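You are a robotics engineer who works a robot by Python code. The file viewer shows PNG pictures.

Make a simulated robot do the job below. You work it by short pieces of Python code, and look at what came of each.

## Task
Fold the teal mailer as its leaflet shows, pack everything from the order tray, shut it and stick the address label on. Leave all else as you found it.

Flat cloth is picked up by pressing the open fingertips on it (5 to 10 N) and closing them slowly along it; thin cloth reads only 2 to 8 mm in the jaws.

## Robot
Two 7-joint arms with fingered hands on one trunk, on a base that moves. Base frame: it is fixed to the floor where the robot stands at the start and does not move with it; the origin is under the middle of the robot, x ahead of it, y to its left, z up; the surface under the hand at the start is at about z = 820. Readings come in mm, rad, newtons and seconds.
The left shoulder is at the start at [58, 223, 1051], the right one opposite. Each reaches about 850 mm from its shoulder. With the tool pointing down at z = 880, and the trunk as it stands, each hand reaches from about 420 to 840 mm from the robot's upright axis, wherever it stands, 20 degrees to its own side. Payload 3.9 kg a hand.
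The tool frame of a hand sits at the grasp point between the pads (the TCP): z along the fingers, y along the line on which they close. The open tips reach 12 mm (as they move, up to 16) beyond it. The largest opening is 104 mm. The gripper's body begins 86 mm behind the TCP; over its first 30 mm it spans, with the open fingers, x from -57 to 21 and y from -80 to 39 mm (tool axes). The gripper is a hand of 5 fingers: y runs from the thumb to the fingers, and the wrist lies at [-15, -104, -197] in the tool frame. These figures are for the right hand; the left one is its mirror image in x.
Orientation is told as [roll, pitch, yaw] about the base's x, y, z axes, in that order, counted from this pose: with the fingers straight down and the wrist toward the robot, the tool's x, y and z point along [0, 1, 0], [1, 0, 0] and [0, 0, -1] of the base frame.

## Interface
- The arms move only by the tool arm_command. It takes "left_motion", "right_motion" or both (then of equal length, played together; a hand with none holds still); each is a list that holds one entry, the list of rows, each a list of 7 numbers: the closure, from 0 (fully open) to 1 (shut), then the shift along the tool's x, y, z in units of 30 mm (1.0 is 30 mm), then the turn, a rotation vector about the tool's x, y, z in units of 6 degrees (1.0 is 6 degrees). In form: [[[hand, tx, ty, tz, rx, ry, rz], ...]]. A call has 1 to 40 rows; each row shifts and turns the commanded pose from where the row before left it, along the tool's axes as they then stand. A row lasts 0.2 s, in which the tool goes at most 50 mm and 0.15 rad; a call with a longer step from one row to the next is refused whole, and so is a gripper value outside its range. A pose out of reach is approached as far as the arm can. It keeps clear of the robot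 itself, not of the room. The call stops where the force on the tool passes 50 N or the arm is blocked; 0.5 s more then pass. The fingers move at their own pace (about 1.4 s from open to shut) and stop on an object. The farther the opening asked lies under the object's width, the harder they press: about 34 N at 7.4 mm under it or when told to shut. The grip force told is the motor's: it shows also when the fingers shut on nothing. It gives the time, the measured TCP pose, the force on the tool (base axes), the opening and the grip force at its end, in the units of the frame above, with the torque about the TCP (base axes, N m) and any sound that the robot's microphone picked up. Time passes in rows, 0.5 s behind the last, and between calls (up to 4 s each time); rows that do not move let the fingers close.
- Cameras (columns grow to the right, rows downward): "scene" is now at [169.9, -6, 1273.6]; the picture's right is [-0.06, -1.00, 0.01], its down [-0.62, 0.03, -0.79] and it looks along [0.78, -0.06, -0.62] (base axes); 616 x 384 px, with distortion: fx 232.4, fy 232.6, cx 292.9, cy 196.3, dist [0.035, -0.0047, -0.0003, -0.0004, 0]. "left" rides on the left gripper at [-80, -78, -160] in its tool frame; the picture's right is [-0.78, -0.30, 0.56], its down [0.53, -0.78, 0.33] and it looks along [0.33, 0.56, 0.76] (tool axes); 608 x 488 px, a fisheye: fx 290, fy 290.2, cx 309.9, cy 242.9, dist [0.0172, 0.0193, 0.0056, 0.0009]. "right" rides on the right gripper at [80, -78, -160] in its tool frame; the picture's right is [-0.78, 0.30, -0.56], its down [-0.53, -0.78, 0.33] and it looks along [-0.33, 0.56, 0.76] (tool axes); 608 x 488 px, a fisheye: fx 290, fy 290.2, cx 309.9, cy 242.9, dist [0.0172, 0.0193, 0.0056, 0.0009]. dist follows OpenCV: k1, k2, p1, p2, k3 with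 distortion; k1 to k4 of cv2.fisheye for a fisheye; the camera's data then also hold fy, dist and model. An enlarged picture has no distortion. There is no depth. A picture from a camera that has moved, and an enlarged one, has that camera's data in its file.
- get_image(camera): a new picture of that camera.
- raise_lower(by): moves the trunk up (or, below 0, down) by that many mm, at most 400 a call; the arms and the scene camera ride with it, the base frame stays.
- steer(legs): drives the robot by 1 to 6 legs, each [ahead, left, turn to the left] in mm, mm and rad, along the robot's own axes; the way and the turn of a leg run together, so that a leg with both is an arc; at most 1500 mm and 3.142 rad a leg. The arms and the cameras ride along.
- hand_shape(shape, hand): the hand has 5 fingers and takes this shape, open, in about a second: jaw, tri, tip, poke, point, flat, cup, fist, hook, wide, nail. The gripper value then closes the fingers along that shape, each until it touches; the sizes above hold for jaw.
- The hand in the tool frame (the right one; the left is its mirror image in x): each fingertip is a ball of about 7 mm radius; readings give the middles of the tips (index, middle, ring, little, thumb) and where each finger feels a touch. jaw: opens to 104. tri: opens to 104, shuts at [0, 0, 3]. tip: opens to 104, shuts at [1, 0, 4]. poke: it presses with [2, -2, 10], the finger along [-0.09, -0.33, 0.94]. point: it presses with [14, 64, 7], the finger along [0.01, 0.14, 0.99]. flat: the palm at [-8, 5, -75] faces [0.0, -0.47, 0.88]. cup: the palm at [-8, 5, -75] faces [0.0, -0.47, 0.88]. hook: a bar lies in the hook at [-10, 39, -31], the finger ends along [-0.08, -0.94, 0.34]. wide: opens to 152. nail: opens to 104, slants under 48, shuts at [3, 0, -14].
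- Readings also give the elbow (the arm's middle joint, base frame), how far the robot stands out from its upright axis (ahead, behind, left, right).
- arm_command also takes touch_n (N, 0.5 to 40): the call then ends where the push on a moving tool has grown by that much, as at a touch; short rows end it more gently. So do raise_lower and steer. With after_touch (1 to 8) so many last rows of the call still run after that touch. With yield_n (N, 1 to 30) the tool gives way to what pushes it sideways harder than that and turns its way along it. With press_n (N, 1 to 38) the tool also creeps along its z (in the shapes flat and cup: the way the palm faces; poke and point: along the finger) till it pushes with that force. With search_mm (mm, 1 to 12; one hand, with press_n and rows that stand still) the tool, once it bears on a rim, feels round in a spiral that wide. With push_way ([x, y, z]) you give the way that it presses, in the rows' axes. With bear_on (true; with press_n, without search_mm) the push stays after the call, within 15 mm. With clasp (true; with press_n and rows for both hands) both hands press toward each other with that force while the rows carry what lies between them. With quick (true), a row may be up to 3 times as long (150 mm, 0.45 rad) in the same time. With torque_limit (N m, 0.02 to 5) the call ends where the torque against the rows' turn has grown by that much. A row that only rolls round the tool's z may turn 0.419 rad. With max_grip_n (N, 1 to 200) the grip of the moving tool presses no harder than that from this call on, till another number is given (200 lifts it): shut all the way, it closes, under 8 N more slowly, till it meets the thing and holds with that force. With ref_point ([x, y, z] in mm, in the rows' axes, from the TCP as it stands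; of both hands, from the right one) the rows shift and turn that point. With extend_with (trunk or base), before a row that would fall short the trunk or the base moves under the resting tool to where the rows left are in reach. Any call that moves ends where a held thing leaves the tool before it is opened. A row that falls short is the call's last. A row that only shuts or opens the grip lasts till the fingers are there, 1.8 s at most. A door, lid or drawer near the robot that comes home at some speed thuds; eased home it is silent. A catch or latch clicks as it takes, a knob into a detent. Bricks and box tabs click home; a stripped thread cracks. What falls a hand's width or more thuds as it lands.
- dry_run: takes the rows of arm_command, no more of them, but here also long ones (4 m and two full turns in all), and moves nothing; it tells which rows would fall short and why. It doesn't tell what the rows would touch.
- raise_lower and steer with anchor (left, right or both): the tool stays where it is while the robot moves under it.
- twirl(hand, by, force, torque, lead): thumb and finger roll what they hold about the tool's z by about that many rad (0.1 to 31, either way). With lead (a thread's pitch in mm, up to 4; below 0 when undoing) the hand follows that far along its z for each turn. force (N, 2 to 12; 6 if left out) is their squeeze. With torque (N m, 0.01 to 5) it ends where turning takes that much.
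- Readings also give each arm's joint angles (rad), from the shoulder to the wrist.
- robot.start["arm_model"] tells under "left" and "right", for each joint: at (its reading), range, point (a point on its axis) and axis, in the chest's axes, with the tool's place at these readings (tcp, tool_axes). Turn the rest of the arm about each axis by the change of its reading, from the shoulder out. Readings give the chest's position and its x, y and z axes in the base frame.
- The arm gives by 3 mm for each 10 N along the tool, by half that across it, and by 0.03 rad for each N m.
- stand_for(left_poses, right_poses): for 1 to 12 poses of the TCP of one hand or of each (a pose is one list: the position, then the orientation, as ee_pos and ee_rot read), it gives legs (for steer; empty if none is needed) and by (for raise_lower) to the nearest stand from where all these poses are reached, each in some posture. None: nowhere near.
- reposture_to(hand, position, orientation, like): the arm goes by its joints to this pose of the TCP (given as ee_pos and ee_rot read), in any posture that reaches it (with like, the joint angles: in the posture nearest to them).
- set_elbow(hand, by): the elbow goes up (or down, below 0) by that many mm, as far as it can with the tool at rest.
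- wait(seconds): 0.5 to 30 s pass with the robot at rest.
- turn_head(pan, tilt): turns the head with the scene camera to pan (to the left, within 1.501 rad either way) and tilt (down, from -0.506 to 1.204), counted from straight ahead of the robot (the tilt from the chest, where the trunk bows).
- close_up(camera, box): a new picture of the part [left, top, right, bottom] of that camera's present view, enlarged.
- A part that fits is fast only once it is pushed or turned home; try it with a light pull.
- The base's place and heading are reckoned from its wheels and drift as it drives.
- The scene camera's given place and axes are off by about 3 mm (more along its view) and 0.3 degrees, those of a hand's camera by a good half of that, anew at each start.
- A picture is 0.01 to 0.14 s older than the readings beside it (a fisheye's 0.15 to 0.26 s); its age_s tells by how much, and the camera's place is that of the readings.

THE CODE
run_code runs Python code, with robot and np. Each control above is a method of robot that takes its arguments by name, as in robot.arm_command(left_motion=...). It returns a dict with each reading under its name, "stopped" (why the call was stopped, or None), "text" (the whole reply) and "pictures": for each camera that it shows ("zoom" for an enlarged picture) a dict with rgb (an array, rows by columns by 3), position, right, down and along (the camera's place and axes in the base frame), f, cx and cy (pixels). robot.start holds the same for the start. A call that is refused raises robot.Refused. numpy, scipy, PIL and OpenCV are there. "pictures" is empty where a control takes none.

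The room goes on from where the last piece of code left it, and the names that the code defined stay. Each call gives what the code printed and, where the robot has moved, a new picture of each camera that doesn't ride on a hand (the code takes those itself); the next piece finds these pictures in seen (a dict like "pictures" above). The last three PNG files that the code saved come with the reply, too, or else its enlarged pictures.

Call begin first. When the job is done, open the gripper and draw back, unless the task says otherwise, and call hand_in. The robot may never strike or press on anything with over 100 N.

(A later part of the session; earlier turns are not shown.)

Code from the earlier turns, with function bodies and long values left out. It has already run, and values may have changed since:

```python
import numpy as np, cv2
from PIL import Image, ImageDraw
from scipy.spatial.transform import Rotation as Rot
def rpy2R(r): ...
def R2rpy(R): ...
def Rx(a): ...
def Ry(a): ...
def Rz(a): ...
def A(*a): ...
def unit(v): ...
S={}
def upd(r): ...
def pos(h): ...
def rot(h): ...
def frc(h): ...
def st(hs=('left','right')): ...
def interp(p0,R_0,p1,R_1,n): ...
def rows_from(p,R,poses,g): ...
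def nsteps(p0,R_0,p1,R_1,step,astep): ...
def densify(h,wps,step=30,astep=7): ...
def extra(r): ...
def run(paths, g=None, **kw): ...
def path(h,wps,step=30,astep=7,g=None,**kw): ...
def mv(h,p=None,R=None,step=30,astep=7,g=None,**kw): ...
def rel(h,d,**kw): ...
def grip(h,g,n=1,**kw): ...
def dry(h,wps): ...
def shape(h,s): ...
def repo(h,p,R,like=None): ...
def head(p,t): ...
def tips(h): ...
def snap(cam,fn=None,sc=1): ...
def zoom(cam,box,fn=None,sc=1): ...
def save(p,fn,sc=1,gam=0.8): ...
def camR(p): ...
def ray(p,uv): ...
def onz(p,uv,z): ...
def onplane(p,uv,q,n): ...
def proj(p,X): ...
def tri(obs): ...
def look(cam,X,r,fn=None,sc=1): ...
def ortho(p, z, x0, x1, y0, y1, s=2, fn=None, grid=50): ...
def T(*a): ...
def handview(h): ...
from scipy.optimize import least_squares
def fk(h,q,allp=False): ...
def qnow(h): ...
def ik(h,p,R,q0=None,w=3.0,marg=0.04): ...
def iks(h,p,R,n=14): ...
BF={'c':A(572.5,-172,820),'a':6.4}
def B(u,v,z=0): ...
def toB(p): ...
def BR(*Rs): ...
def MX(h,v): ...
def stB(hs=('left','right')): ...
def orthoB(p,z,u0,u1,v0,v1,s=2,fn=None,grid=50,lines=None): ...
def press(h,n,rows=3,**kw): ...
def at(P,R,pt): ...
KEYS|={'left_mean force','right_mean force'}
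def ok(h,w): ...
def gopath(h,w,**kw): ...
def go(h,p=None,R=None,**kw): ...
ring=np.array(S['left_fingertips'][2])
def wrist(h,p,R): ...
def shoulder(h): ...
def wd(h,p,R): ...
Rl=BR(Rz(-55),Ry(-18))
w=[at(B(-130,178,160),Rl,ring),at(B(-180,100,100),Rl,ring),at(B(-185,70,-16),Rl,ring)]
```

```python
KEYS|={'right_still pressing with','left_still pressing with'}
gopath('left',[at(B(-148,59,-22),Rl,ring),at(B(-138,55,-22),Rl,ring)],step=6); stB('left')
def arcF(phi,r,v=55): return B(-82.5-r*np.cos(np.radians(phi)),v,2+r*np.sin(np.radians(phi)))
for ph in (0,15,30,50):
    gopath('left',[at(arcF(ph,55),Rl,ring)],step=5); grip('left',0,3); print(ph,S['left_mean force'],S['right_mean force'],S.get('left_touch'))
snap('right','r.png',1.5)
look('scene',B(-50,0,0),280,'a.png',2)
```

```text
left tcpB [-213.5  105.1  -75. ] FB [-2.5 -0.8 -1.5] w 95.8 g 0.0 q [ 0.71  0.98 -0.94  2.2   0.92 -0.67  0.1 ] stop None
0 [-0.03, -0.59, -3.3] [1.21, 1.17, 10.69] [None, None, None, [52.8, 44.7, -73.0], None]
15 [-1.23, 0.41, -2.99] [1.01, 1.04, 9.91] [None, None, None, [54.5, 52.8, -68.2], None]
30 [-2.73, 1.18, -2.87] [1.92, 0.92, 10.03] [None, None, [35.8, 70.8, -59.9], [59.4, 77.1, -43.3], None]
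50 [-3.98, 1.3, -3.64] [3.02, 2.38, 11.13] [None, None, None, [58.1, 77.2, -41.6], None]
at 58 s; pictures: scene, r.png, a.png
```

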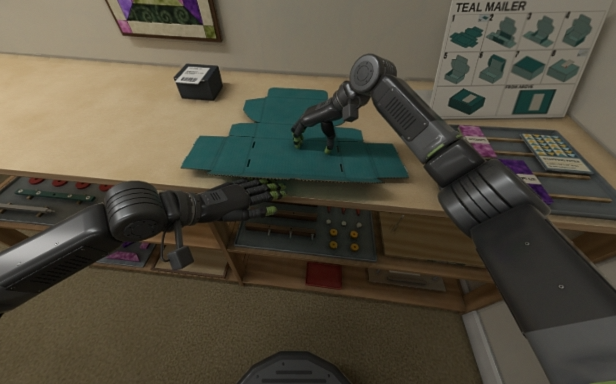

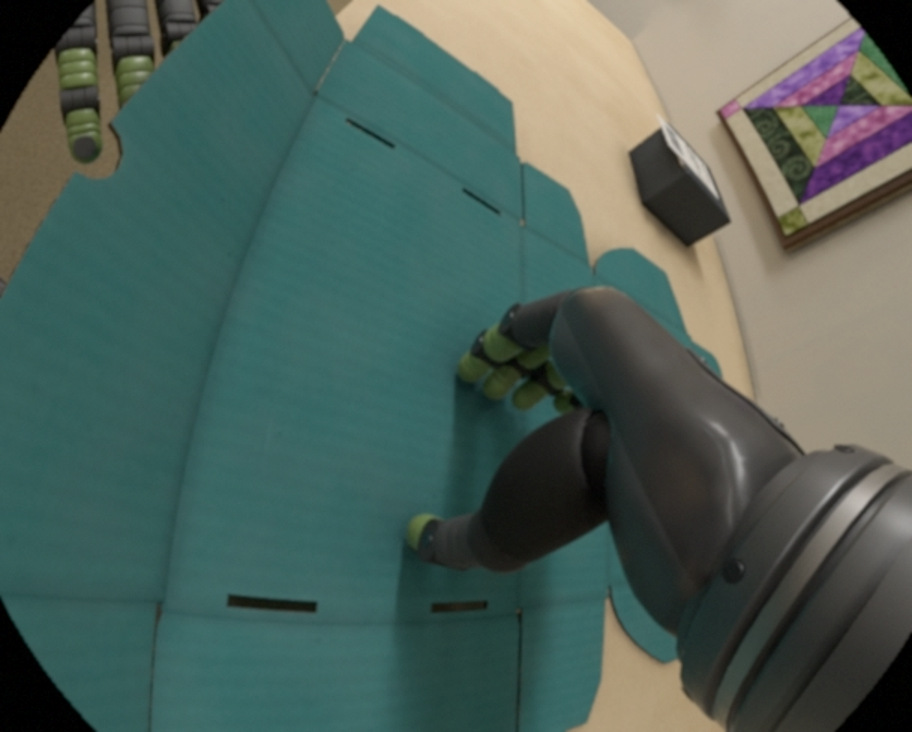

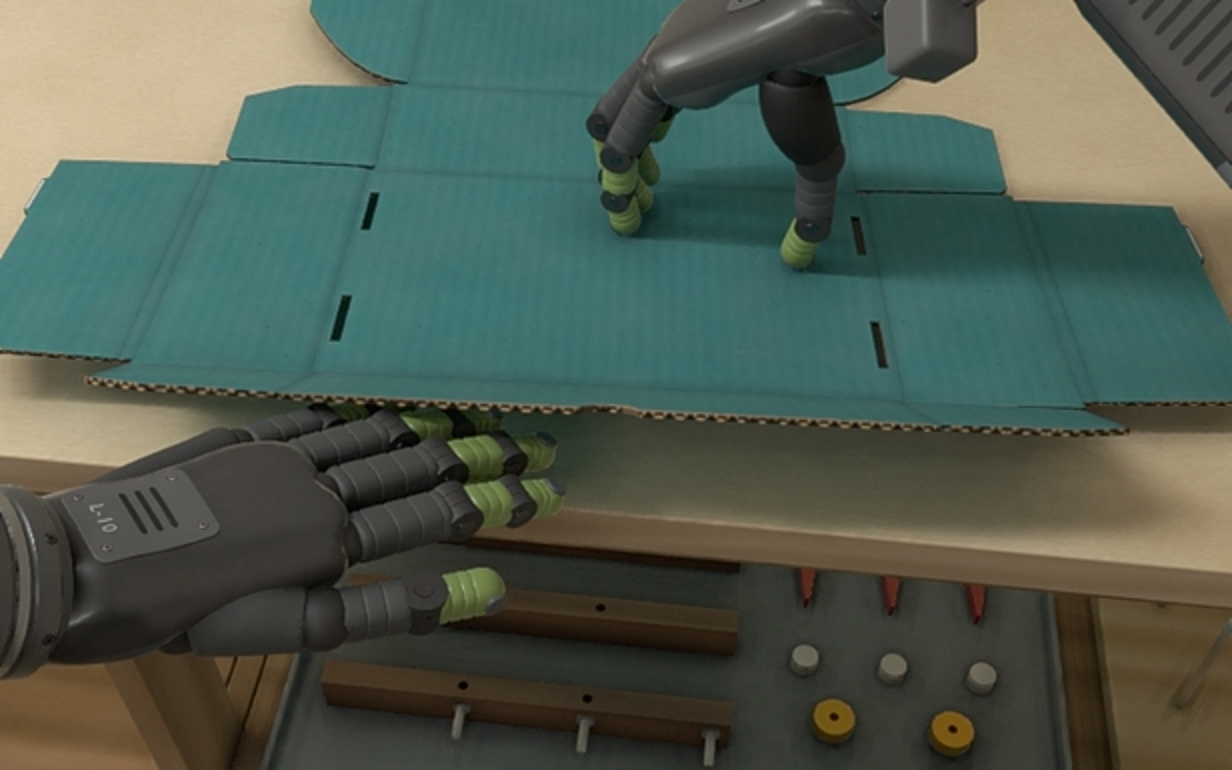

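```python
gopath('left',[at(B(-150,55,20),Rl,ring),at(B(-190,75,5),Rl,ring)],step=6); stB()
z=look('scene',B(0,0,0),340,'a.png',2)
orthoB(z,3,-200,420,-320,320,s=1.6,fn='b.png')
pl=look('left',B(-100,0,20),200,'l.png',1.6)
```

```text
left tcpB [-264.2  125.8  -46.8] FB [-0.1  0.1  0. ] w 95.8 g 0.1 q [ 0.63  1.15 -0.87  2.4   0.89 -0.66  0.2 ] stop None
right tcpB [ 26.  -45.5  15. ] FB [ 0.   0.  10.5] w 70.7 g 0.4 q [ 1.46  0.23 -0.95  0.88  1.43 -1.3  -0.74] stop None
at 61 s; pictures: scene, a.png, b.png, l.png
```

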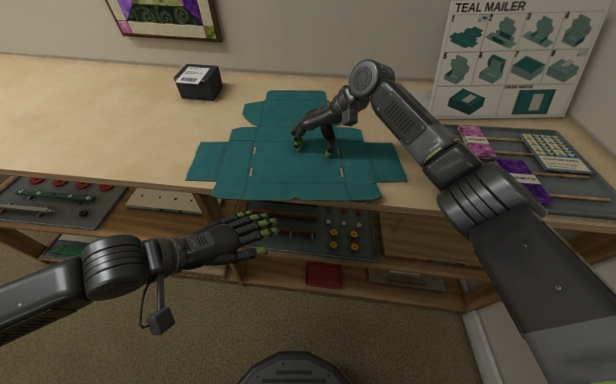

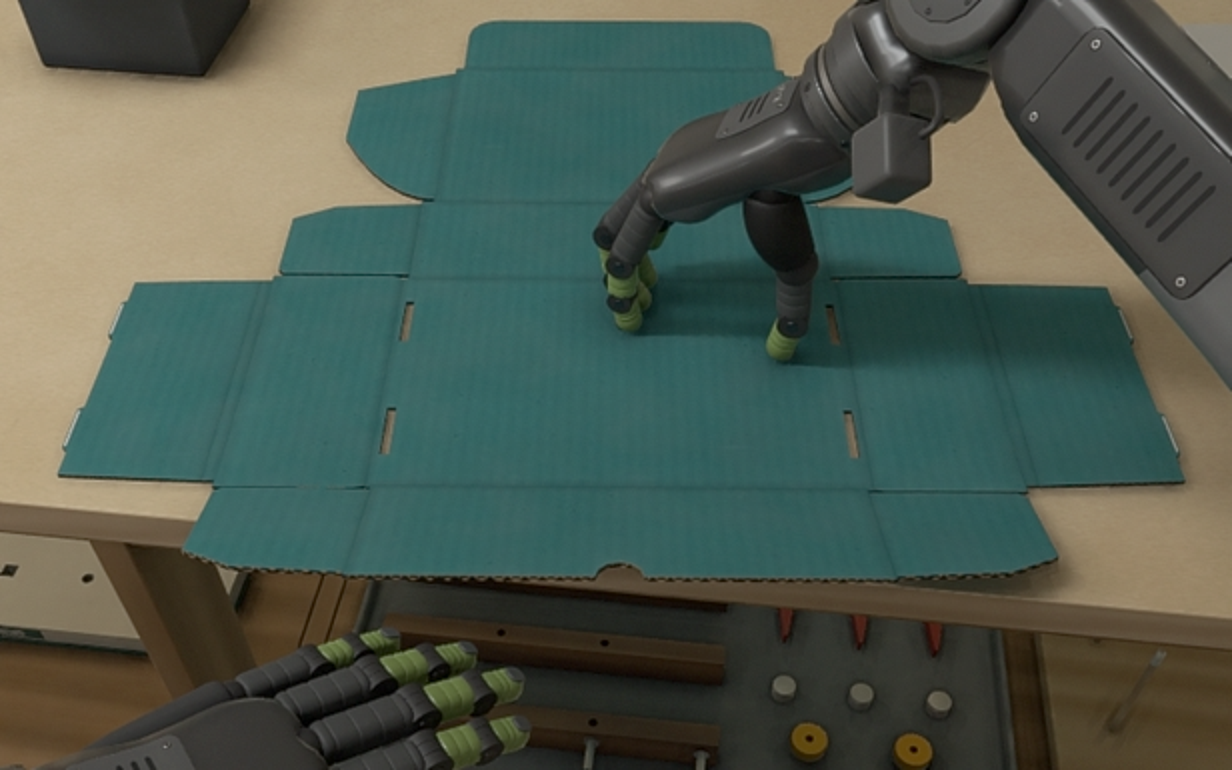

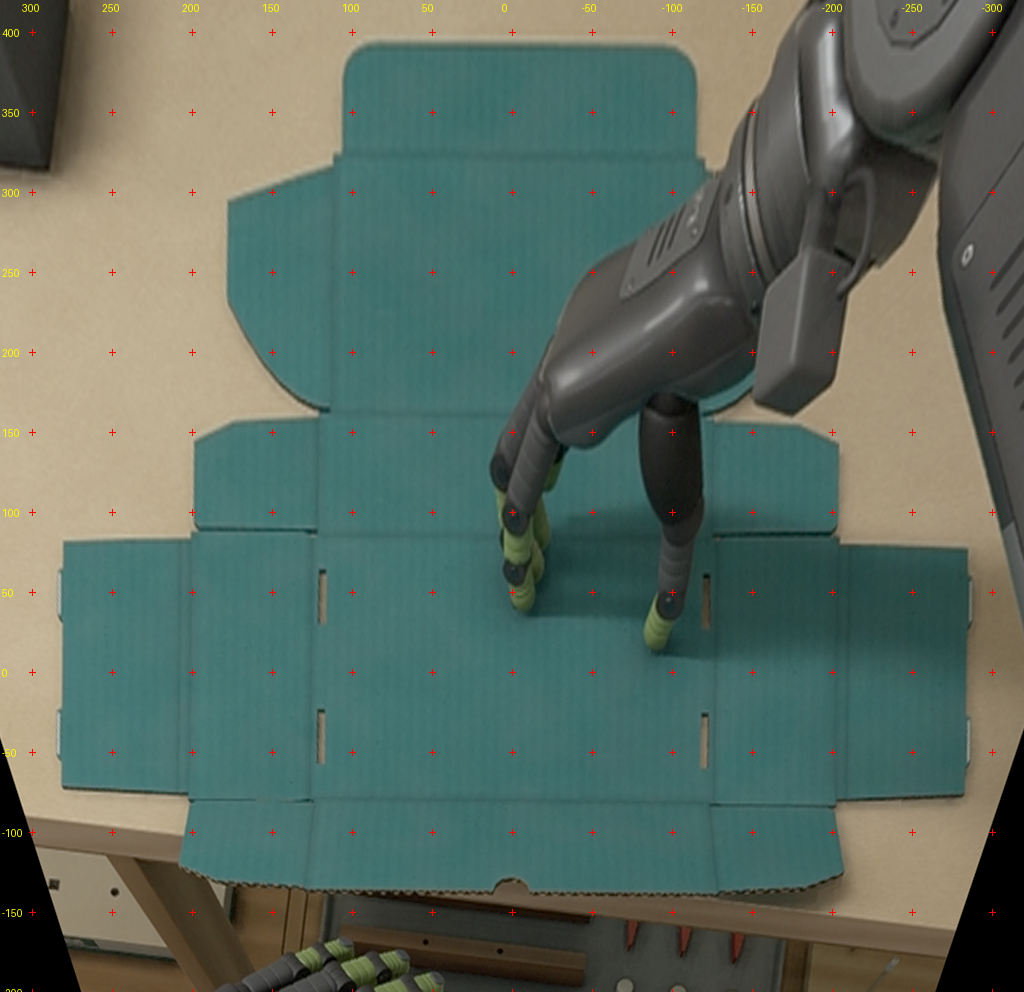

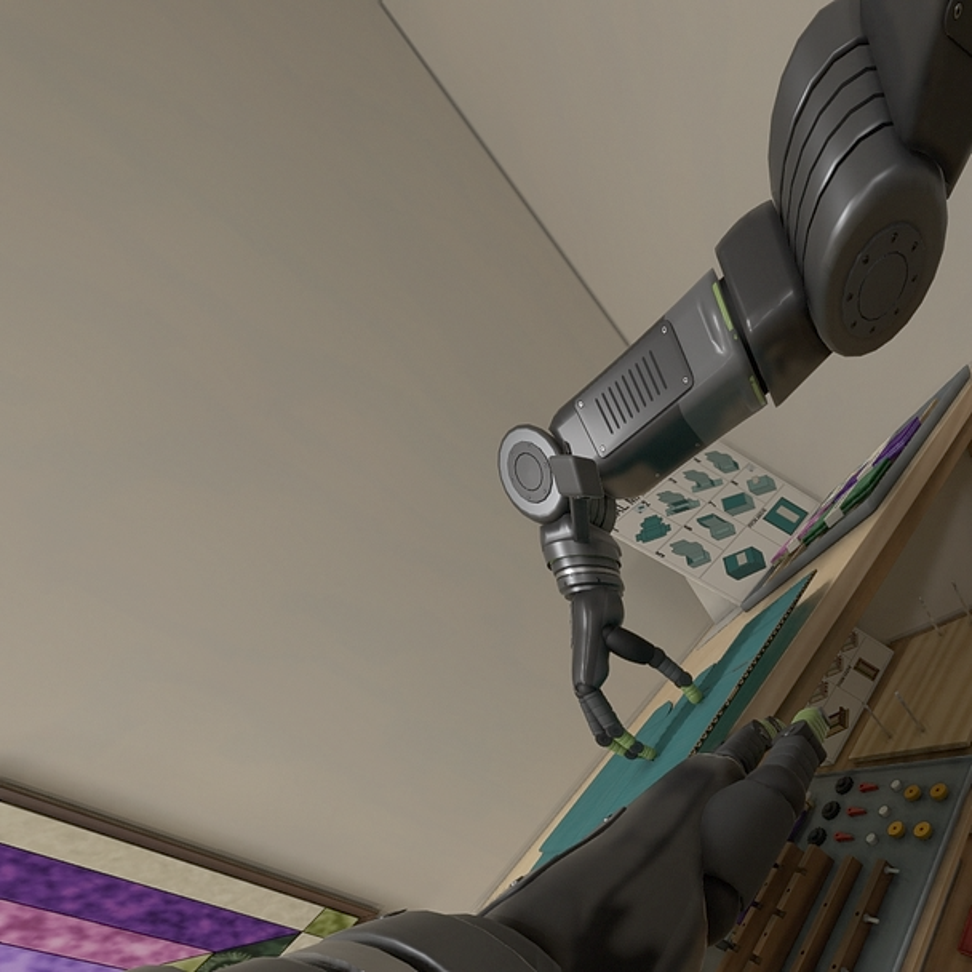

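```python
def shiftBF(du,dv,da):
    BF['c']=B(du,dv,0); BF['a']+=da; print('BF',BF)
shiftBF(2,-1,-0.67)
rel('right',[0,0,25],step=10)
Rr=BR(Rz(80))
go('right',B(-5,0,35),Rr,g=0.1,step=15); go('right',B(-5,0,17),Rr,step=6)
press('right',15,rows=6,bear_on=True); stB('right'); print(toB(tips('right')))
Rl=BR(Rz(-45),Ry(-22))
gopath('left',[at(arcF(0,75,30)+A(0,0,-8),Rl,ring),at(arcF(3,58,20),Rl,ring)],step=8)
print(toB(tips('left')))
for ph in (20,35,50,65,80):
    gopath('left',[at(arcF(ph,58,20),Rl,ring)],step=5); grip('left',0,3); print(ph,S['left_mean force'],S['right_mean force'],S.get('left_touch'))
snap('right','r.png',1.5)
look('scene',B(-50,0,0),280,'a.png',2)
```

```text
BF {'c': array([ 574.6 , -172.77,  820.  ]), 'a': 5.73}
right tcpB [-5.8  0.7 13.4] FB [-1.5 -3.7 16.2] w 93.0 g 0.1 q [ 1.43  0.18 -0.94  0.93  1.45 -1.34 -0.81] stop None
[[ -2.74  55.28  11.38]
 [ 13.96  50.86  10.94]
 [ 29.94  48.95  15.46]
 [ 45.01  45.05  31.42]
 [-15.28 -54.74   8.92]]
[[-171.04   -9.24    4.87]
 [-146.25   -0.32    2.91]
 [-138.09   21.04    4.22]
 [-140.49   55.44    6.7 ]
 [-222.94    3.02   10.03]]
20 [-0.78, 0.09, -3.01] [-1.1, -3.71, 14.9] [None, None, [34.7, 88.1, -42.9], [58.4, 76.1, -43.6], None]
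35 [-1.82, 0.42, -4.3] [-0.03, -1.79, 15.2] [None, None, [36.1, 105.7, -23.9], [59.3, 80.2, -44.3], None]
50 [-3.36, 0.74, -3.62] [1.04, -0.1, 14.2] [None, None, [37.1, 106.2, -24.4], [60.5, 82.3, -39.3], None]
65 [-3.37, -0.57, -2.16] [1.23, 1.03, 14.08] [None, None, [36.4, 105.1, -24.4], None, None]
80 [-3.25, -0.73, -0.59] [1.63, 1.25, 14.08] [None, None, [38.3, 107.2, -25.1], None, None]
at 81 s; pictures: scene, r.png, a.png
```

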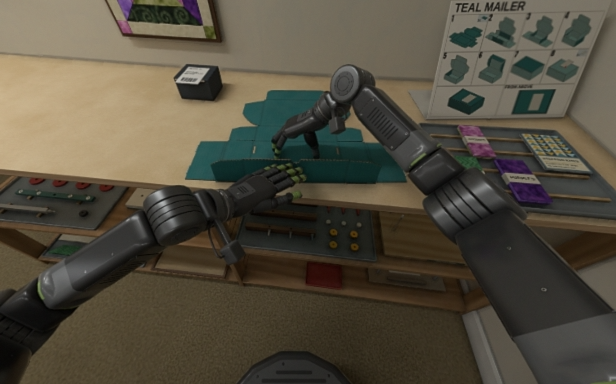

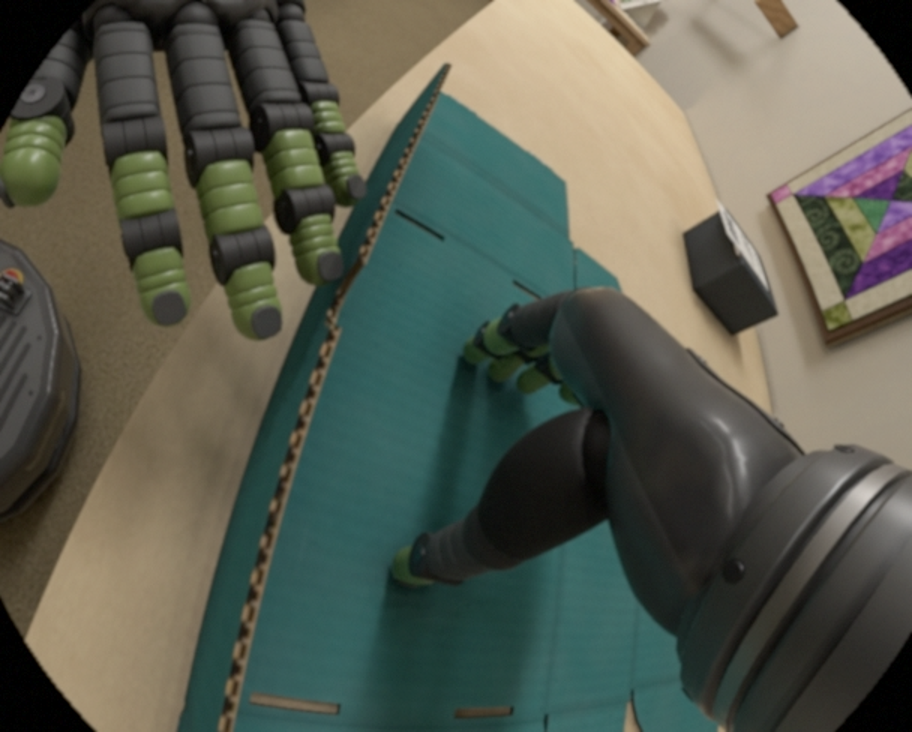

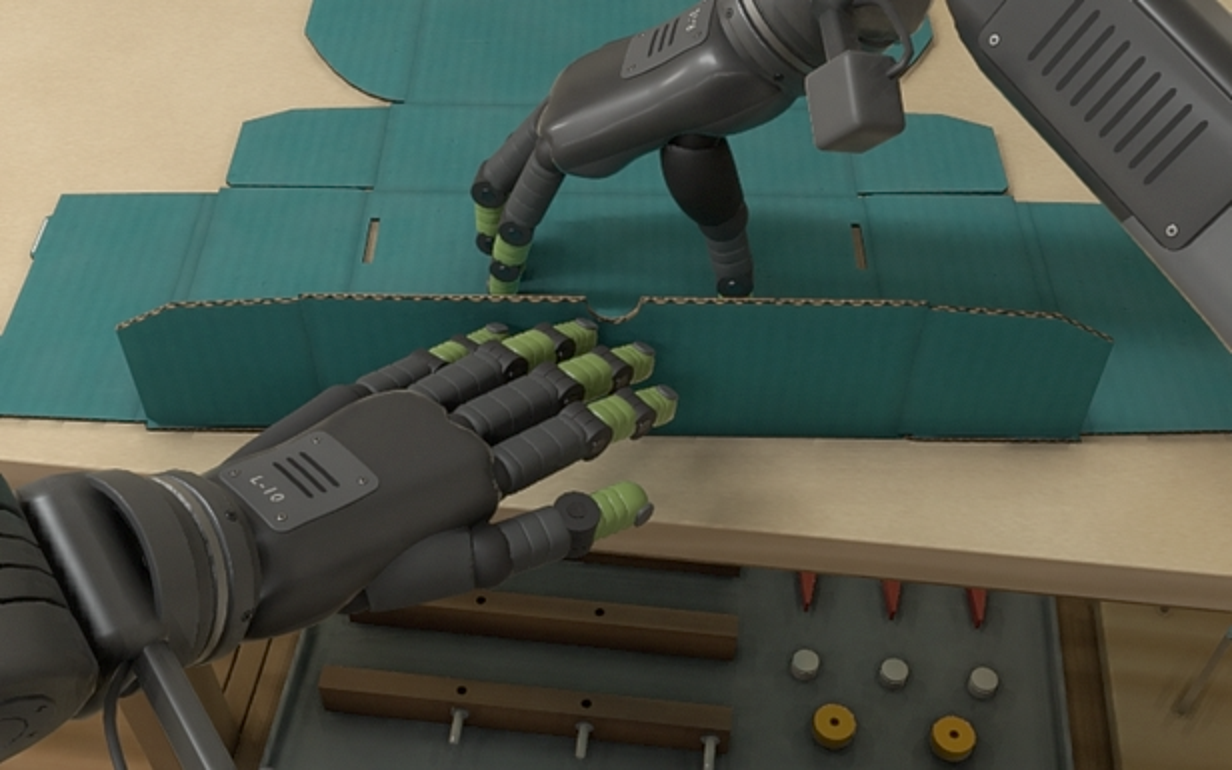

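```python
lib3=r'''
ANG=dict(F=0,K=0,FL=0,FR=0,KL=0,KR=0,SL=0,SL1=0,SL2=0,SR=0,SR1=0,SR2=0,L=0,DL=0,DR=0,T=0)
def Hm(p,axis,deg):
    R=Rot.from_rotvec(np.radians(deg)*np.array(axis,float)).as_matrix(); M=np.eye(4); M[:3,:3]=R; p=np.array(p,float); M[:3,3]=p-R@p; return M
ZH=1.5
def frames(a):
    f={'base':np.eye(4)}
    f['F']=Hm((-82.5,0,ZH),(0,1,0),a['F']); f['K']=Hm((82.5,0,ZH),(0,-1,0),a['K'])
    f['L']=f['K']@Hm((158.5,0,ZH),(0,-1,0),a['L']); f['T']=f['L']@Hm((320,0,ZH),(0,-1,0),a['T'])
    for s,n in((1,'L'),(-1,'R')):
        f['F'+n]=f['F']@Hm((0,s*123.5,ZH),(s,0,0),a['F'+n]); f['K'+n]=f['K']@Hm((0,s*123.5,ZH),(s,0,0),a['K'+n])
        f['S'+n]=Hm((0,s*126.5,ZH),(s,0,0),a['S'+n]); f['S'+n+'1']=f['S'+n]@Hm((0,s*202,ZH),(s,0,0),a['S'+n+'1']); f['S'+n+'2']=f['S'+n+'1']@Hm((0,s*208.7,ZH),(s,0,0),a['S'+n+'2'])
        f['D'+n]=f['L']@Hm((0,s*114.5,ZH),(s,0,0),a['D'+n])
    return f
POLY={'base':[[(-82.5,-126.5),(-82.5,126.5),(82.5,126.5),(82.5,-126.5)]]+[[(a*27,s*117.5),(a*61,s*117.5),(a*61,s*122.5),(a*27,s*122.5)] for a in(1,-1) for s in (1,-1)],
 'F':[[(-82.5,-123.5),(-82.5,123.5),(-158,123.5),(-158,10),(-148,0),(-158,-10),(-158,-123.5)]],
 'K':[[(82.5,-123.5),(82.5,123.5),(158.5,123.5),(158.5,-123.5)]],
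 'L':[[(158.5,-115),(158.5,115),(320,115),(320,-115)]],
 'T':[[(320,-110.5),(320,110.5),(372,110.5),(385,104),(391,91),(391,-91),(385,-104),(372,-110.5)]]}
for s,n in((1,'L'),(-1,'R')):
    POLY['F'+n]=[[(-85,s*123.5),(-85,s*197),(-88,s*200),(-139.5,s*200),(-152,s*176),(-155.5,s*123.5)]]
    POLY['K'+n]=[[(85,s*123.5),(85,s*197),(88,s*200),(139.5,s*200),(152,s*176),(155.5,s*123.5)]]
    POLY['S'+n]=[[(-83.5,s*126.5),(83.5,s*126.5),(83.5,s*202),(-83.5,s*202)]]
    POLY['S'+n+'1']=[[(-80,s*202),(80,s*202),(80,s*208.7),(-80,s*208.7)]]
    POLY['S'+n+'2']=[[(-80,s*208.7),(80,s*208.7),(77,s*281.7),(60,s*281.7),(58,s*285),(30,s*285),(28,s*281.7),(-28,s*281.7),(-30,s*285),(-58,s*285),(-60,s*281.7),(-77,s*281.7)]]
    POLY['D'+n]=[[(161,s*114.5),(165,s*133),(180,s*152),(201,s*168),(227,s*181.5),(290,s*181.5),(313,s*114.5)]]
def MP(panel,u,v,z=ZH,a=None):
    aa=dict(ANG); aa.update(a or {}); return B(*(frames(aa)[panel]@A(u,v,z,1))[:3])
def overlay(p,fn,sc=2,only=None,a=None,gam=0.7):
    aa=dict(ANG); aa.update(a or {}); f=frames(aa)
    I=Image.fromarray((255*(p['rgb']/255.)**gam).astype(np.uint8)); I=I.resize((int(I.width*sc),int(I.height*sc)),Image.BICUBIC); d=ImageDraw.Draw(I)
    for k,pl in POLY.items():
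        if only and k not in only: continue
        for poly in pl:
            P=np.array([(u,v,ZH,1) for u,v in poly+poly[:1]])@f[k].T
            P=np.vstack([np.linspace(P[i,:3],P[i+1,:3],6) for i in range(len(P)-1)])
            uv=(proj(p,BF['c']+P@Rz(BF['a']).T)+0.5)*sc
            d.line([tuple(x) for x in uv],fill=(255,60,0),width=1)
    I.save(fn)
def fit(obs,keys,pose=False,apply=True):
    # obs: (pic,scale,panel,(u,v[,z]),(col,row))
    c0,a0=BF['c'].copy(),BF['a']
    def f(x):
        aa=dict(zip(keys,x))
        if pose: BF['c']=c0+Rz(a0)@A(x[-3],x[-2],0); BF['a']=a0+x[-1]
        return np.concatenate([(proj(p,MP(k,*uv,a=aa))+0.5)*sc-np.array(px) for p,sc,k,uv,px in obs])
    s=least_squares(f,[ANG[k] for k in keys]+([0,0,0] if pose else []),diff_step=None,x_scale=1.0)
    r=f(s.x); print(dict(zip(list(keys)+(['du','dv','da'] if pose else []),s.x.round(1).tolist())),'res',r.round(0))
    if apply: ANG.update(dict(zip(keys,s.x)))
    else: BF['c'],BF['a']=c0,a0
'''
open('lib3.py','w').write(lib3); exec(lib3)
gopath('left',[at(arcF(92,56,20),Rl,ring),at(arcF(106,55,20),Rl,ring)],step=4)
for i in range(3):
    r=upd(robot.wait(seconds=3)); print(r['text'] if i==0 else '', S['left_contact_force'],S.get('left_mean force'))
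ANG['F']=115
z=look('scene',B(-30,0,20),300); overlay(z,'a.png')
pr=snap('right'); overlay(pr,'r.png')
```

```text
clock: 86.6
left_ee_pos: [422.4, -132.1, 816.5]
left_ee_rot: [-0.011, -0.388, -0.683]
left_contact_force: [-3.2, 0.3, -0.2]
left_mean force: [-2.95, -0.35, 1.4]
left_ft_torque: [0.02, -0.2, -0.09]
left_width: 95.8
left_grasp_force: 0.1
left_shape: flat
left_fingertips: [[-12.4, 96.1, -25.3], [11.4, 105.8, -19.2], [33.0, 96.9, -23.1], [54.9, 75.8, -36.9], [-40.3, 56.0, -47.3]]
left_touch: [-, -, [37.6, 104.2, -21.7], -, -]
left_joint angles: [0.841, 0.705, -0.82, 2.135, 0.75, -0.948, 0.321]
left_elbow: [119.7, 212.9, 859.0]
right_ee_pos: [568.9, -169.1, 833.2]
right_ee_rot: [-0.007, -0.018, 1.496]
right_contact_force: [1.1, 2.6, 14.2]
right_mean force: [1.55, 1.34, 14.06]
right_still pressing with: 15
right_ft_torque: [0.17, -0.08, -0.07]
right_width: 92.1
right_grasp_force: 0.1
right_shape: jaw
right_fingertips: [[6.1, 54.2, 3.5], [-10.9, 54.5, 3.7], [-27.2, 53.5, -0.4], [-42.8, 52.6, -16.3], [0.4, -55.3, 3.3]]
right_touch: [-, [-8.5, 54.9, 11.3], -, -, [0.8, -58.3, 8.4]]
right_joint angles: [1.431, 0.176, -0.942, 0.935, 1.442, -1.339, -0.799]
right_elbow: [342.0, -456.6, 970.0]
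trunk travel left (down, up): [-177.0, 215.0]
robot x, y, heading: [-58.8, -232.9, 0.108]
stands out: [698.0, 424.0, 502.0, 344.0]
chest position: [-42.9, -232.1, 1058.2]
chest axes: [[0.9805, 0.107, -0.1645], [-0.1087, 0.9941, -0.0011], [0.1634, 0.0189, 0.9864]]
head pan, tilt: [0.002, 0.723] [-3.2, 0.3, -0.2] [-2.95, -0.35, 1.4]
 [-1.7, -1.2, 2.7] [-2.23, -0.35, 1.6]
 [-2.4, 0.9, 1.9] [-2.31, -0.1, 1.84]
at 93 s; pictures: scene, a.png, r.png
```

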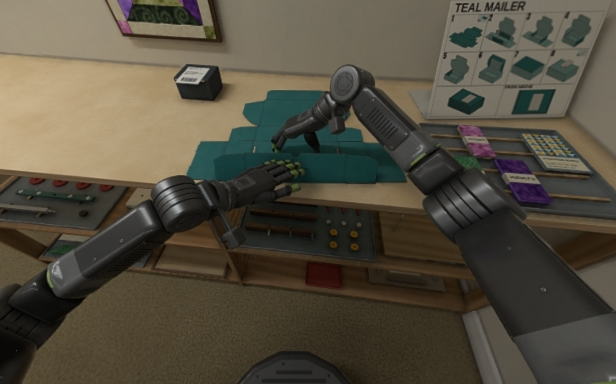

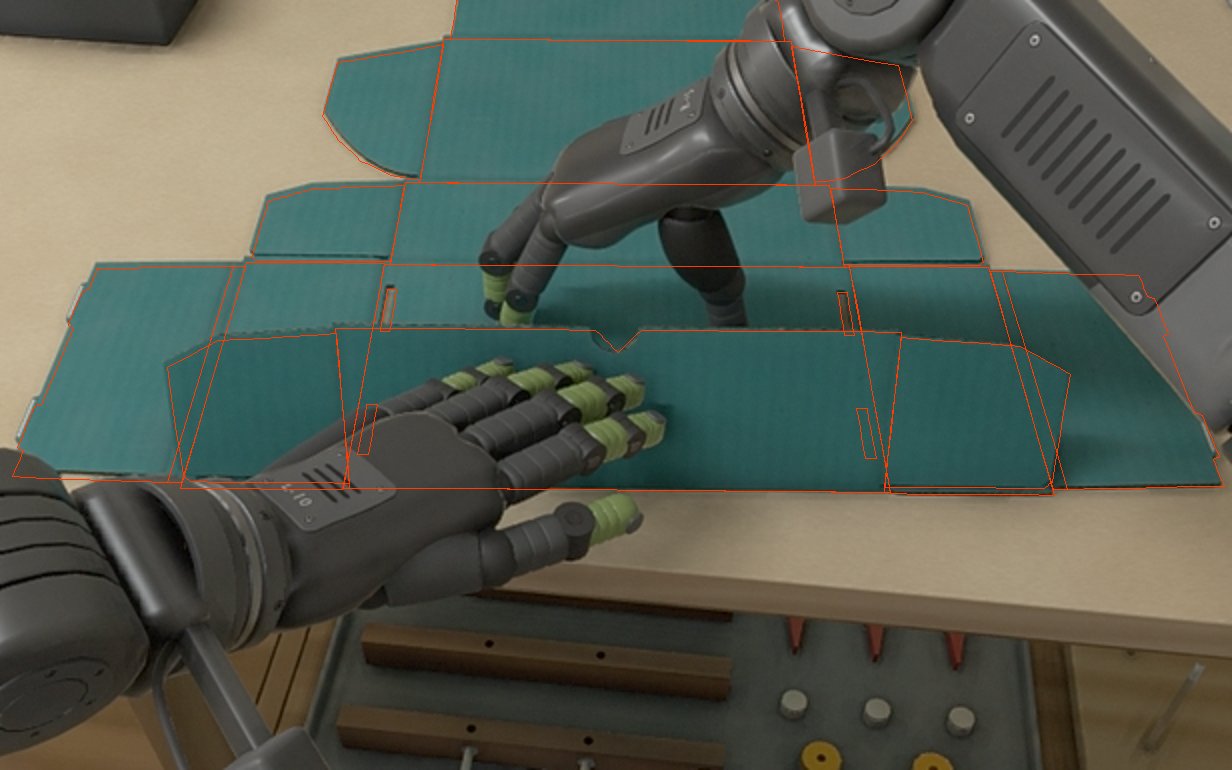

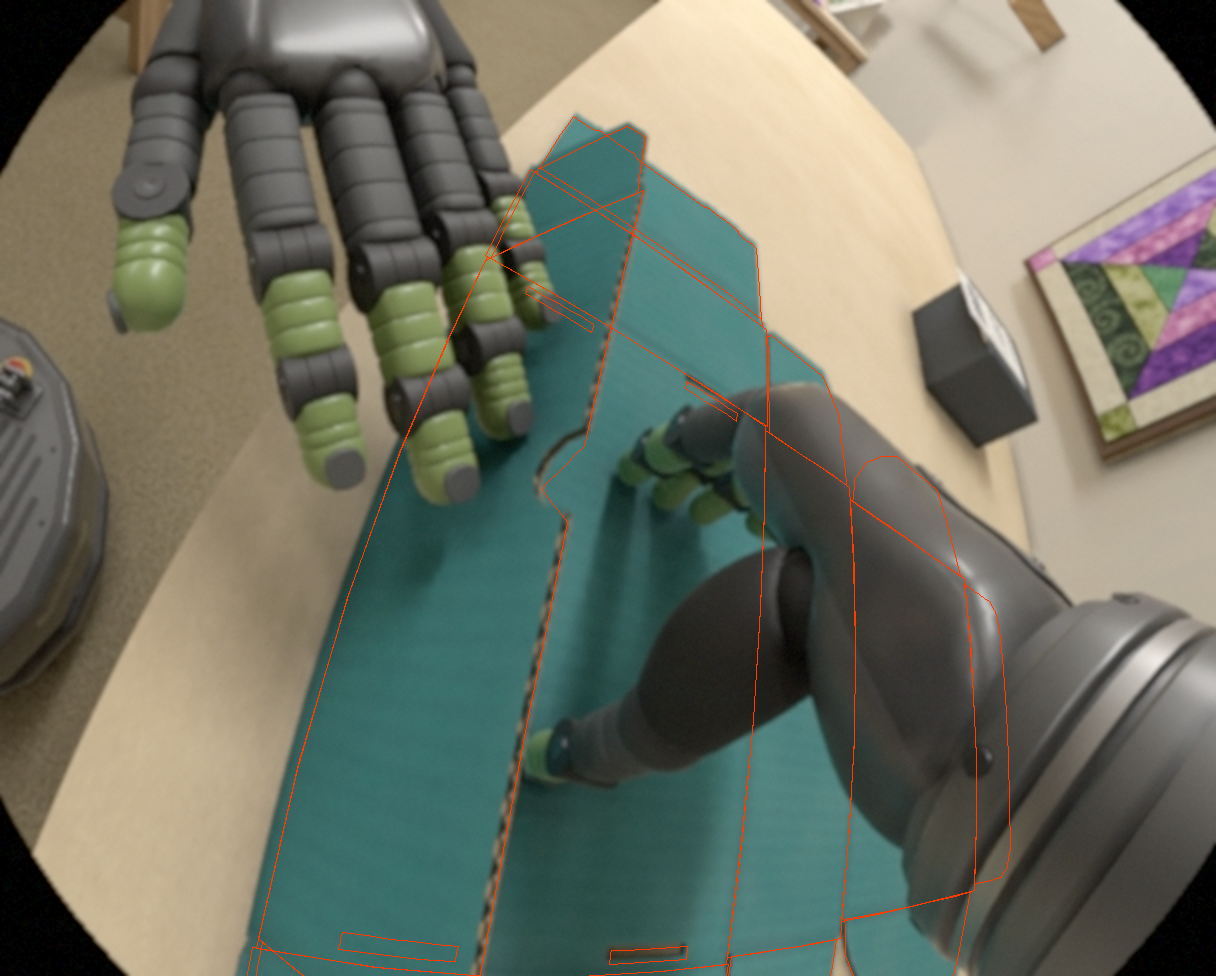

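```python
gopath('left',[at(arcF(85,56,20),Rl,ring),at(arcF(60,60,20),Rl,ring),at(B(-150,40,55),Rl,ring)],step=5)
ANG['F']=90
pr=snap('right'); overlay(pr,'r.png')
robot.wait(seconds=10)
pr2=snap('right'); overlay(pr2,'r2.png')
```

```text
at 107 s; pictures: scene, r.png, r2.png
```

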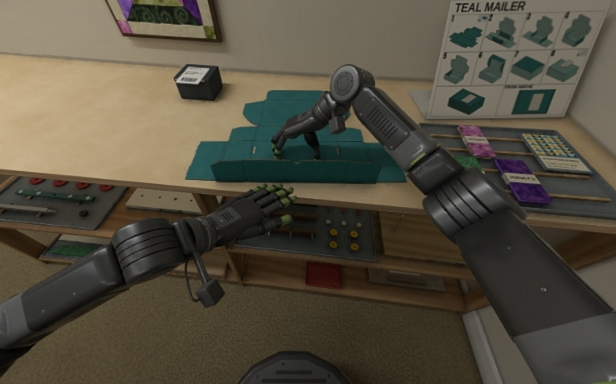

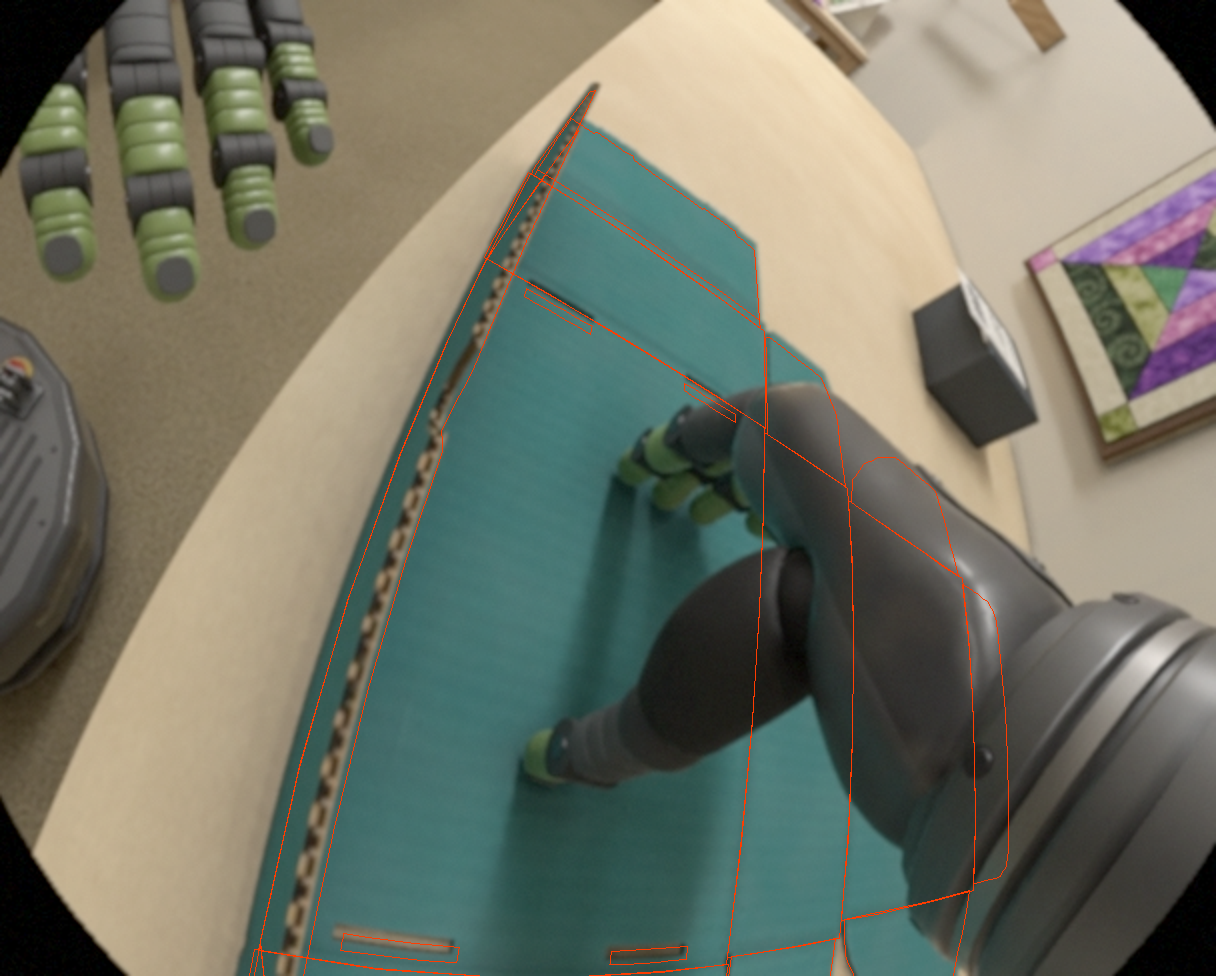

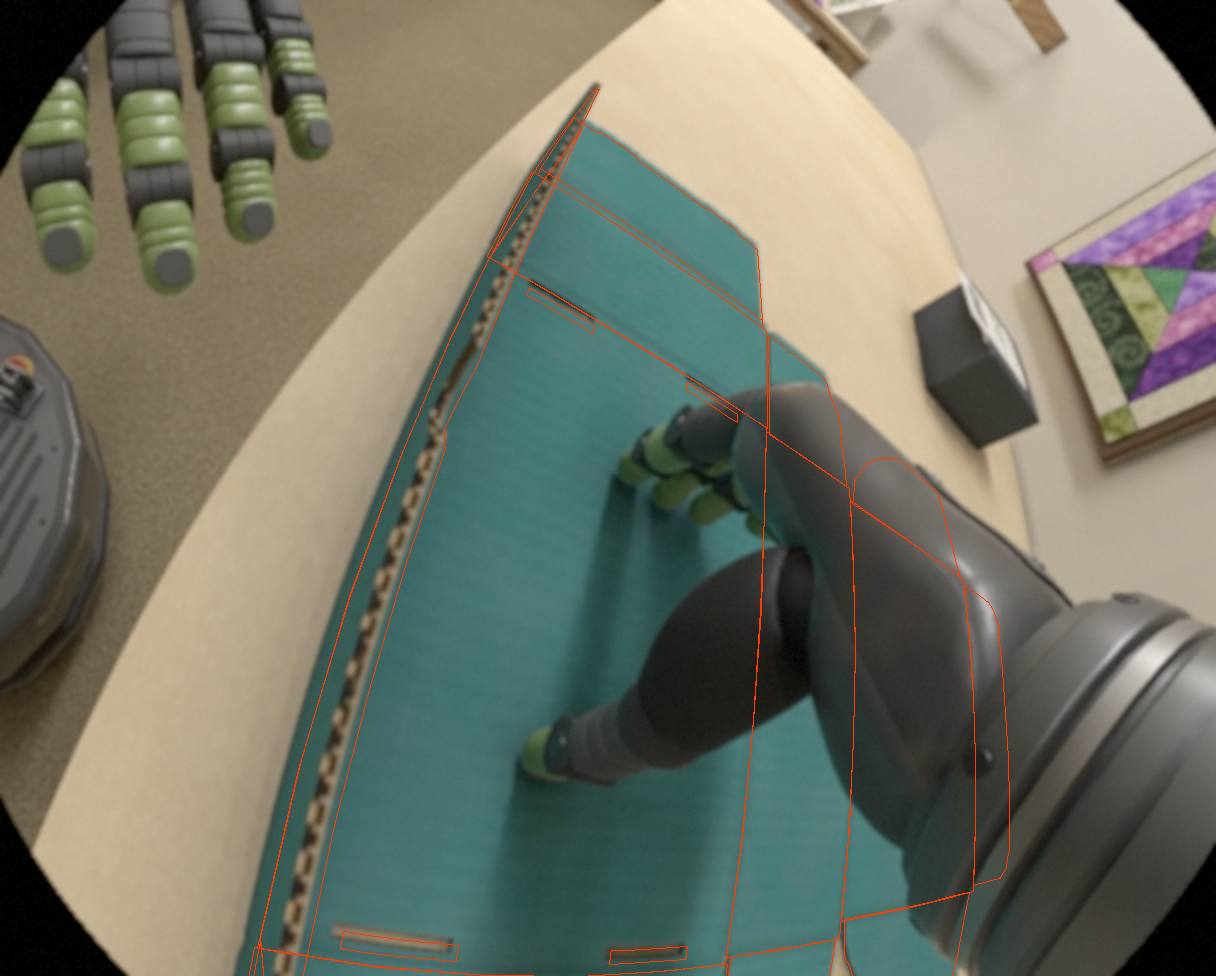

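```python
ANG['F']=89.5
Rl=BR(Rz(-80))
gopath('left',[at(B(-120,120,130),rot('left'),ring),(B(-40,220,130),Rl)],step=20)
shape('left','nail')
ims=[]
def handview2(h,s=4):
    p=look('scene',pos(h)+rot(h)@A(0,0,-20),110)
    ys=np.arange(-70,70,1/s); zs=np.arange(-80,25,1/s)
    Y,Z=np.meshgrid(ys,zs); P=pos(h)+np.c_[np.zeros(Y.size),Y.ravel(),Z.ravel()]@rot(h).T
    uv=proj(p,P).reshape(Y.shape+(2,)).astype(np.float32)
    im=cv2.remap(np.ascontiguousarray(p['rgb']),uv[...,0],uv[...,1],cv2.INTER_CUBIC)
    I=Image.fromarray((255*(im/255.)**0.6).astype(np.uint8)); d=ImageDraw.Draw(I)
    for y in range(-60,61,20):
        for z in range(-80,21,20):
            u,v=(y+70)*s,(z+80)*s; d.line([u-3,v,u+3,v],fill=(255,0,0)); d.line([u,v-3,u,v+3],fill=(255,0,0))
    return np.array(I)
for g in (0.4,0.58,0.75,0.9):
    grip('left',g,3); print(g,S['left_width'],S['left_fingertips'][0],S['left_fingertips'][4]); ims.append(handview2('left'))
Image.fromarray(np.vstack([np.hstack(ims[:2]),np.hstack(ims[2:])])).save('a.png')
look('right',pos('left'),80,'r.png',1.5)
```

```text
0.4 62.2 [-0.4, 38.9, -3.7] [0.9, -39.1, -3.6]
0.58 43.4 [-1.2, 29.7, -14.0] [-0.5, -30.0, -14.9]
0.75 25.1 [-2.3, 19.5, -12.8] [-2.4, -20.8, -14.9]
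0.9 9.4 [-2.5, 10.7, -13.0] [-2.4, -13.2, -14.8]
at 118 s; pictures: scene, a.png, r.png
```

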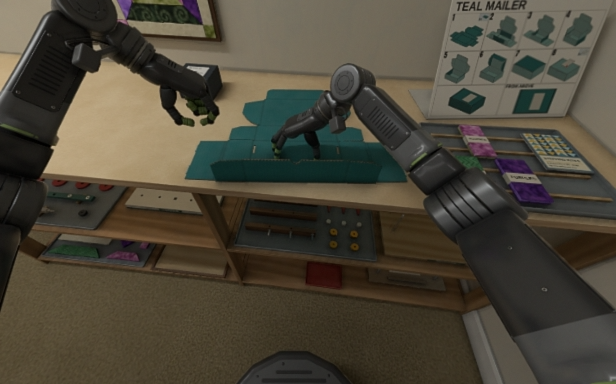

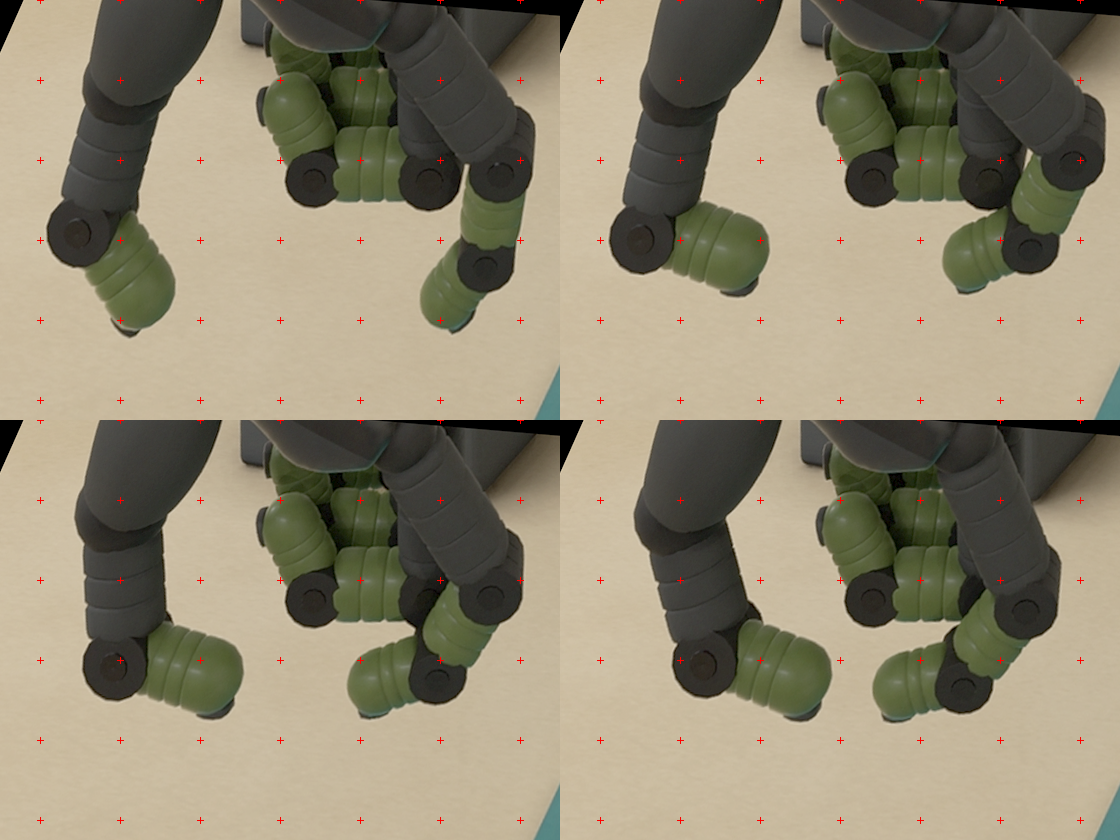

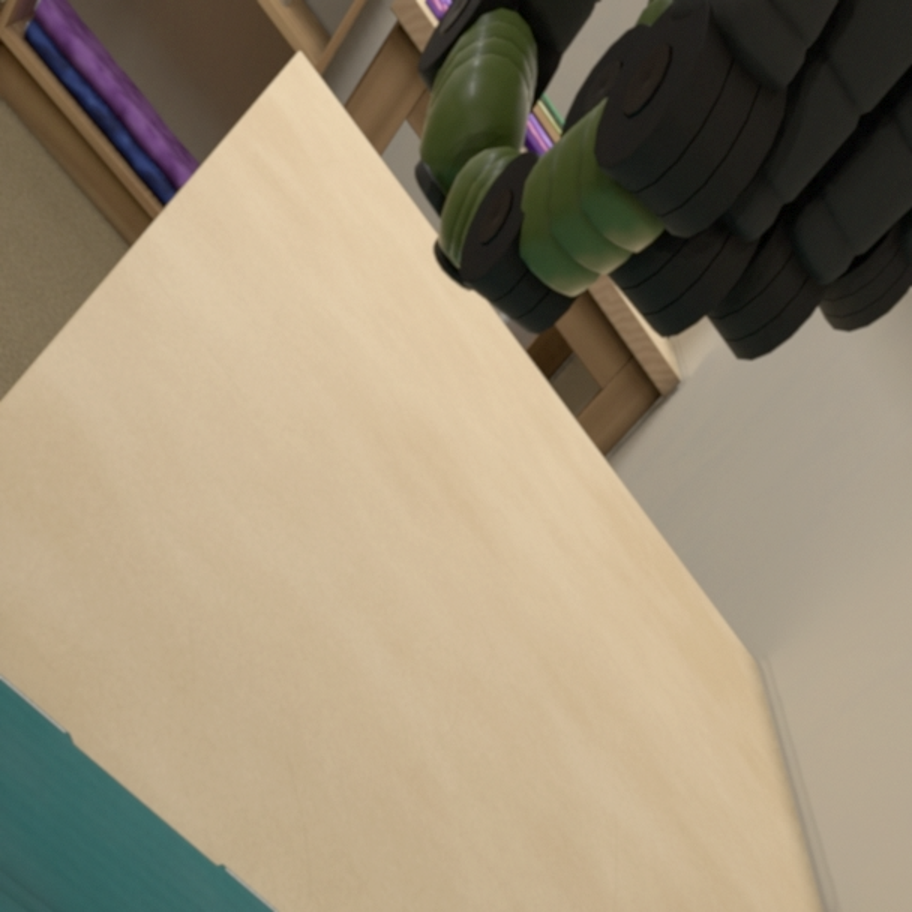

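```python
shape('left','flat')
go('left',B(-80,330,140),BR(Rz(-75),Ry(-10)),step=25)
p=snap('scene'); 
z=look('scene',B(-110,0,0),420); ortho(z,820,380,520,-620,260,s=1.5,fn='b.png')
press('right',9,rows=4)
p0=pos('right'); Rr0=rot('right'); c0=BF['c'].copy(); a0=BF['a']
c1=A(481,-172,820); a1=0.0
p1=c1+Rz(a1-a0)@(p0-c0); R1=Rz(a1-a0)@Rr0
print(ok('right',[(p1,R1)]))
r=mv('right',p1,R1,step=5,press_n=9); stB('right')
BF['c']=c1; BF['a']=a1
z=look('scene',B(30,0,20),340); overlay(z,'a.png')
```

```text
True
right tcpB [-98.9  10.5  14.2] FB [ 3.5 -0.3  9. ] w 90.7 g 0.1 q [ 1.28  0.36 -0.96  1.54  1.3  -1.32 -0.33] stop None
at 126 s; pictures: scene, b.png, a.png
```

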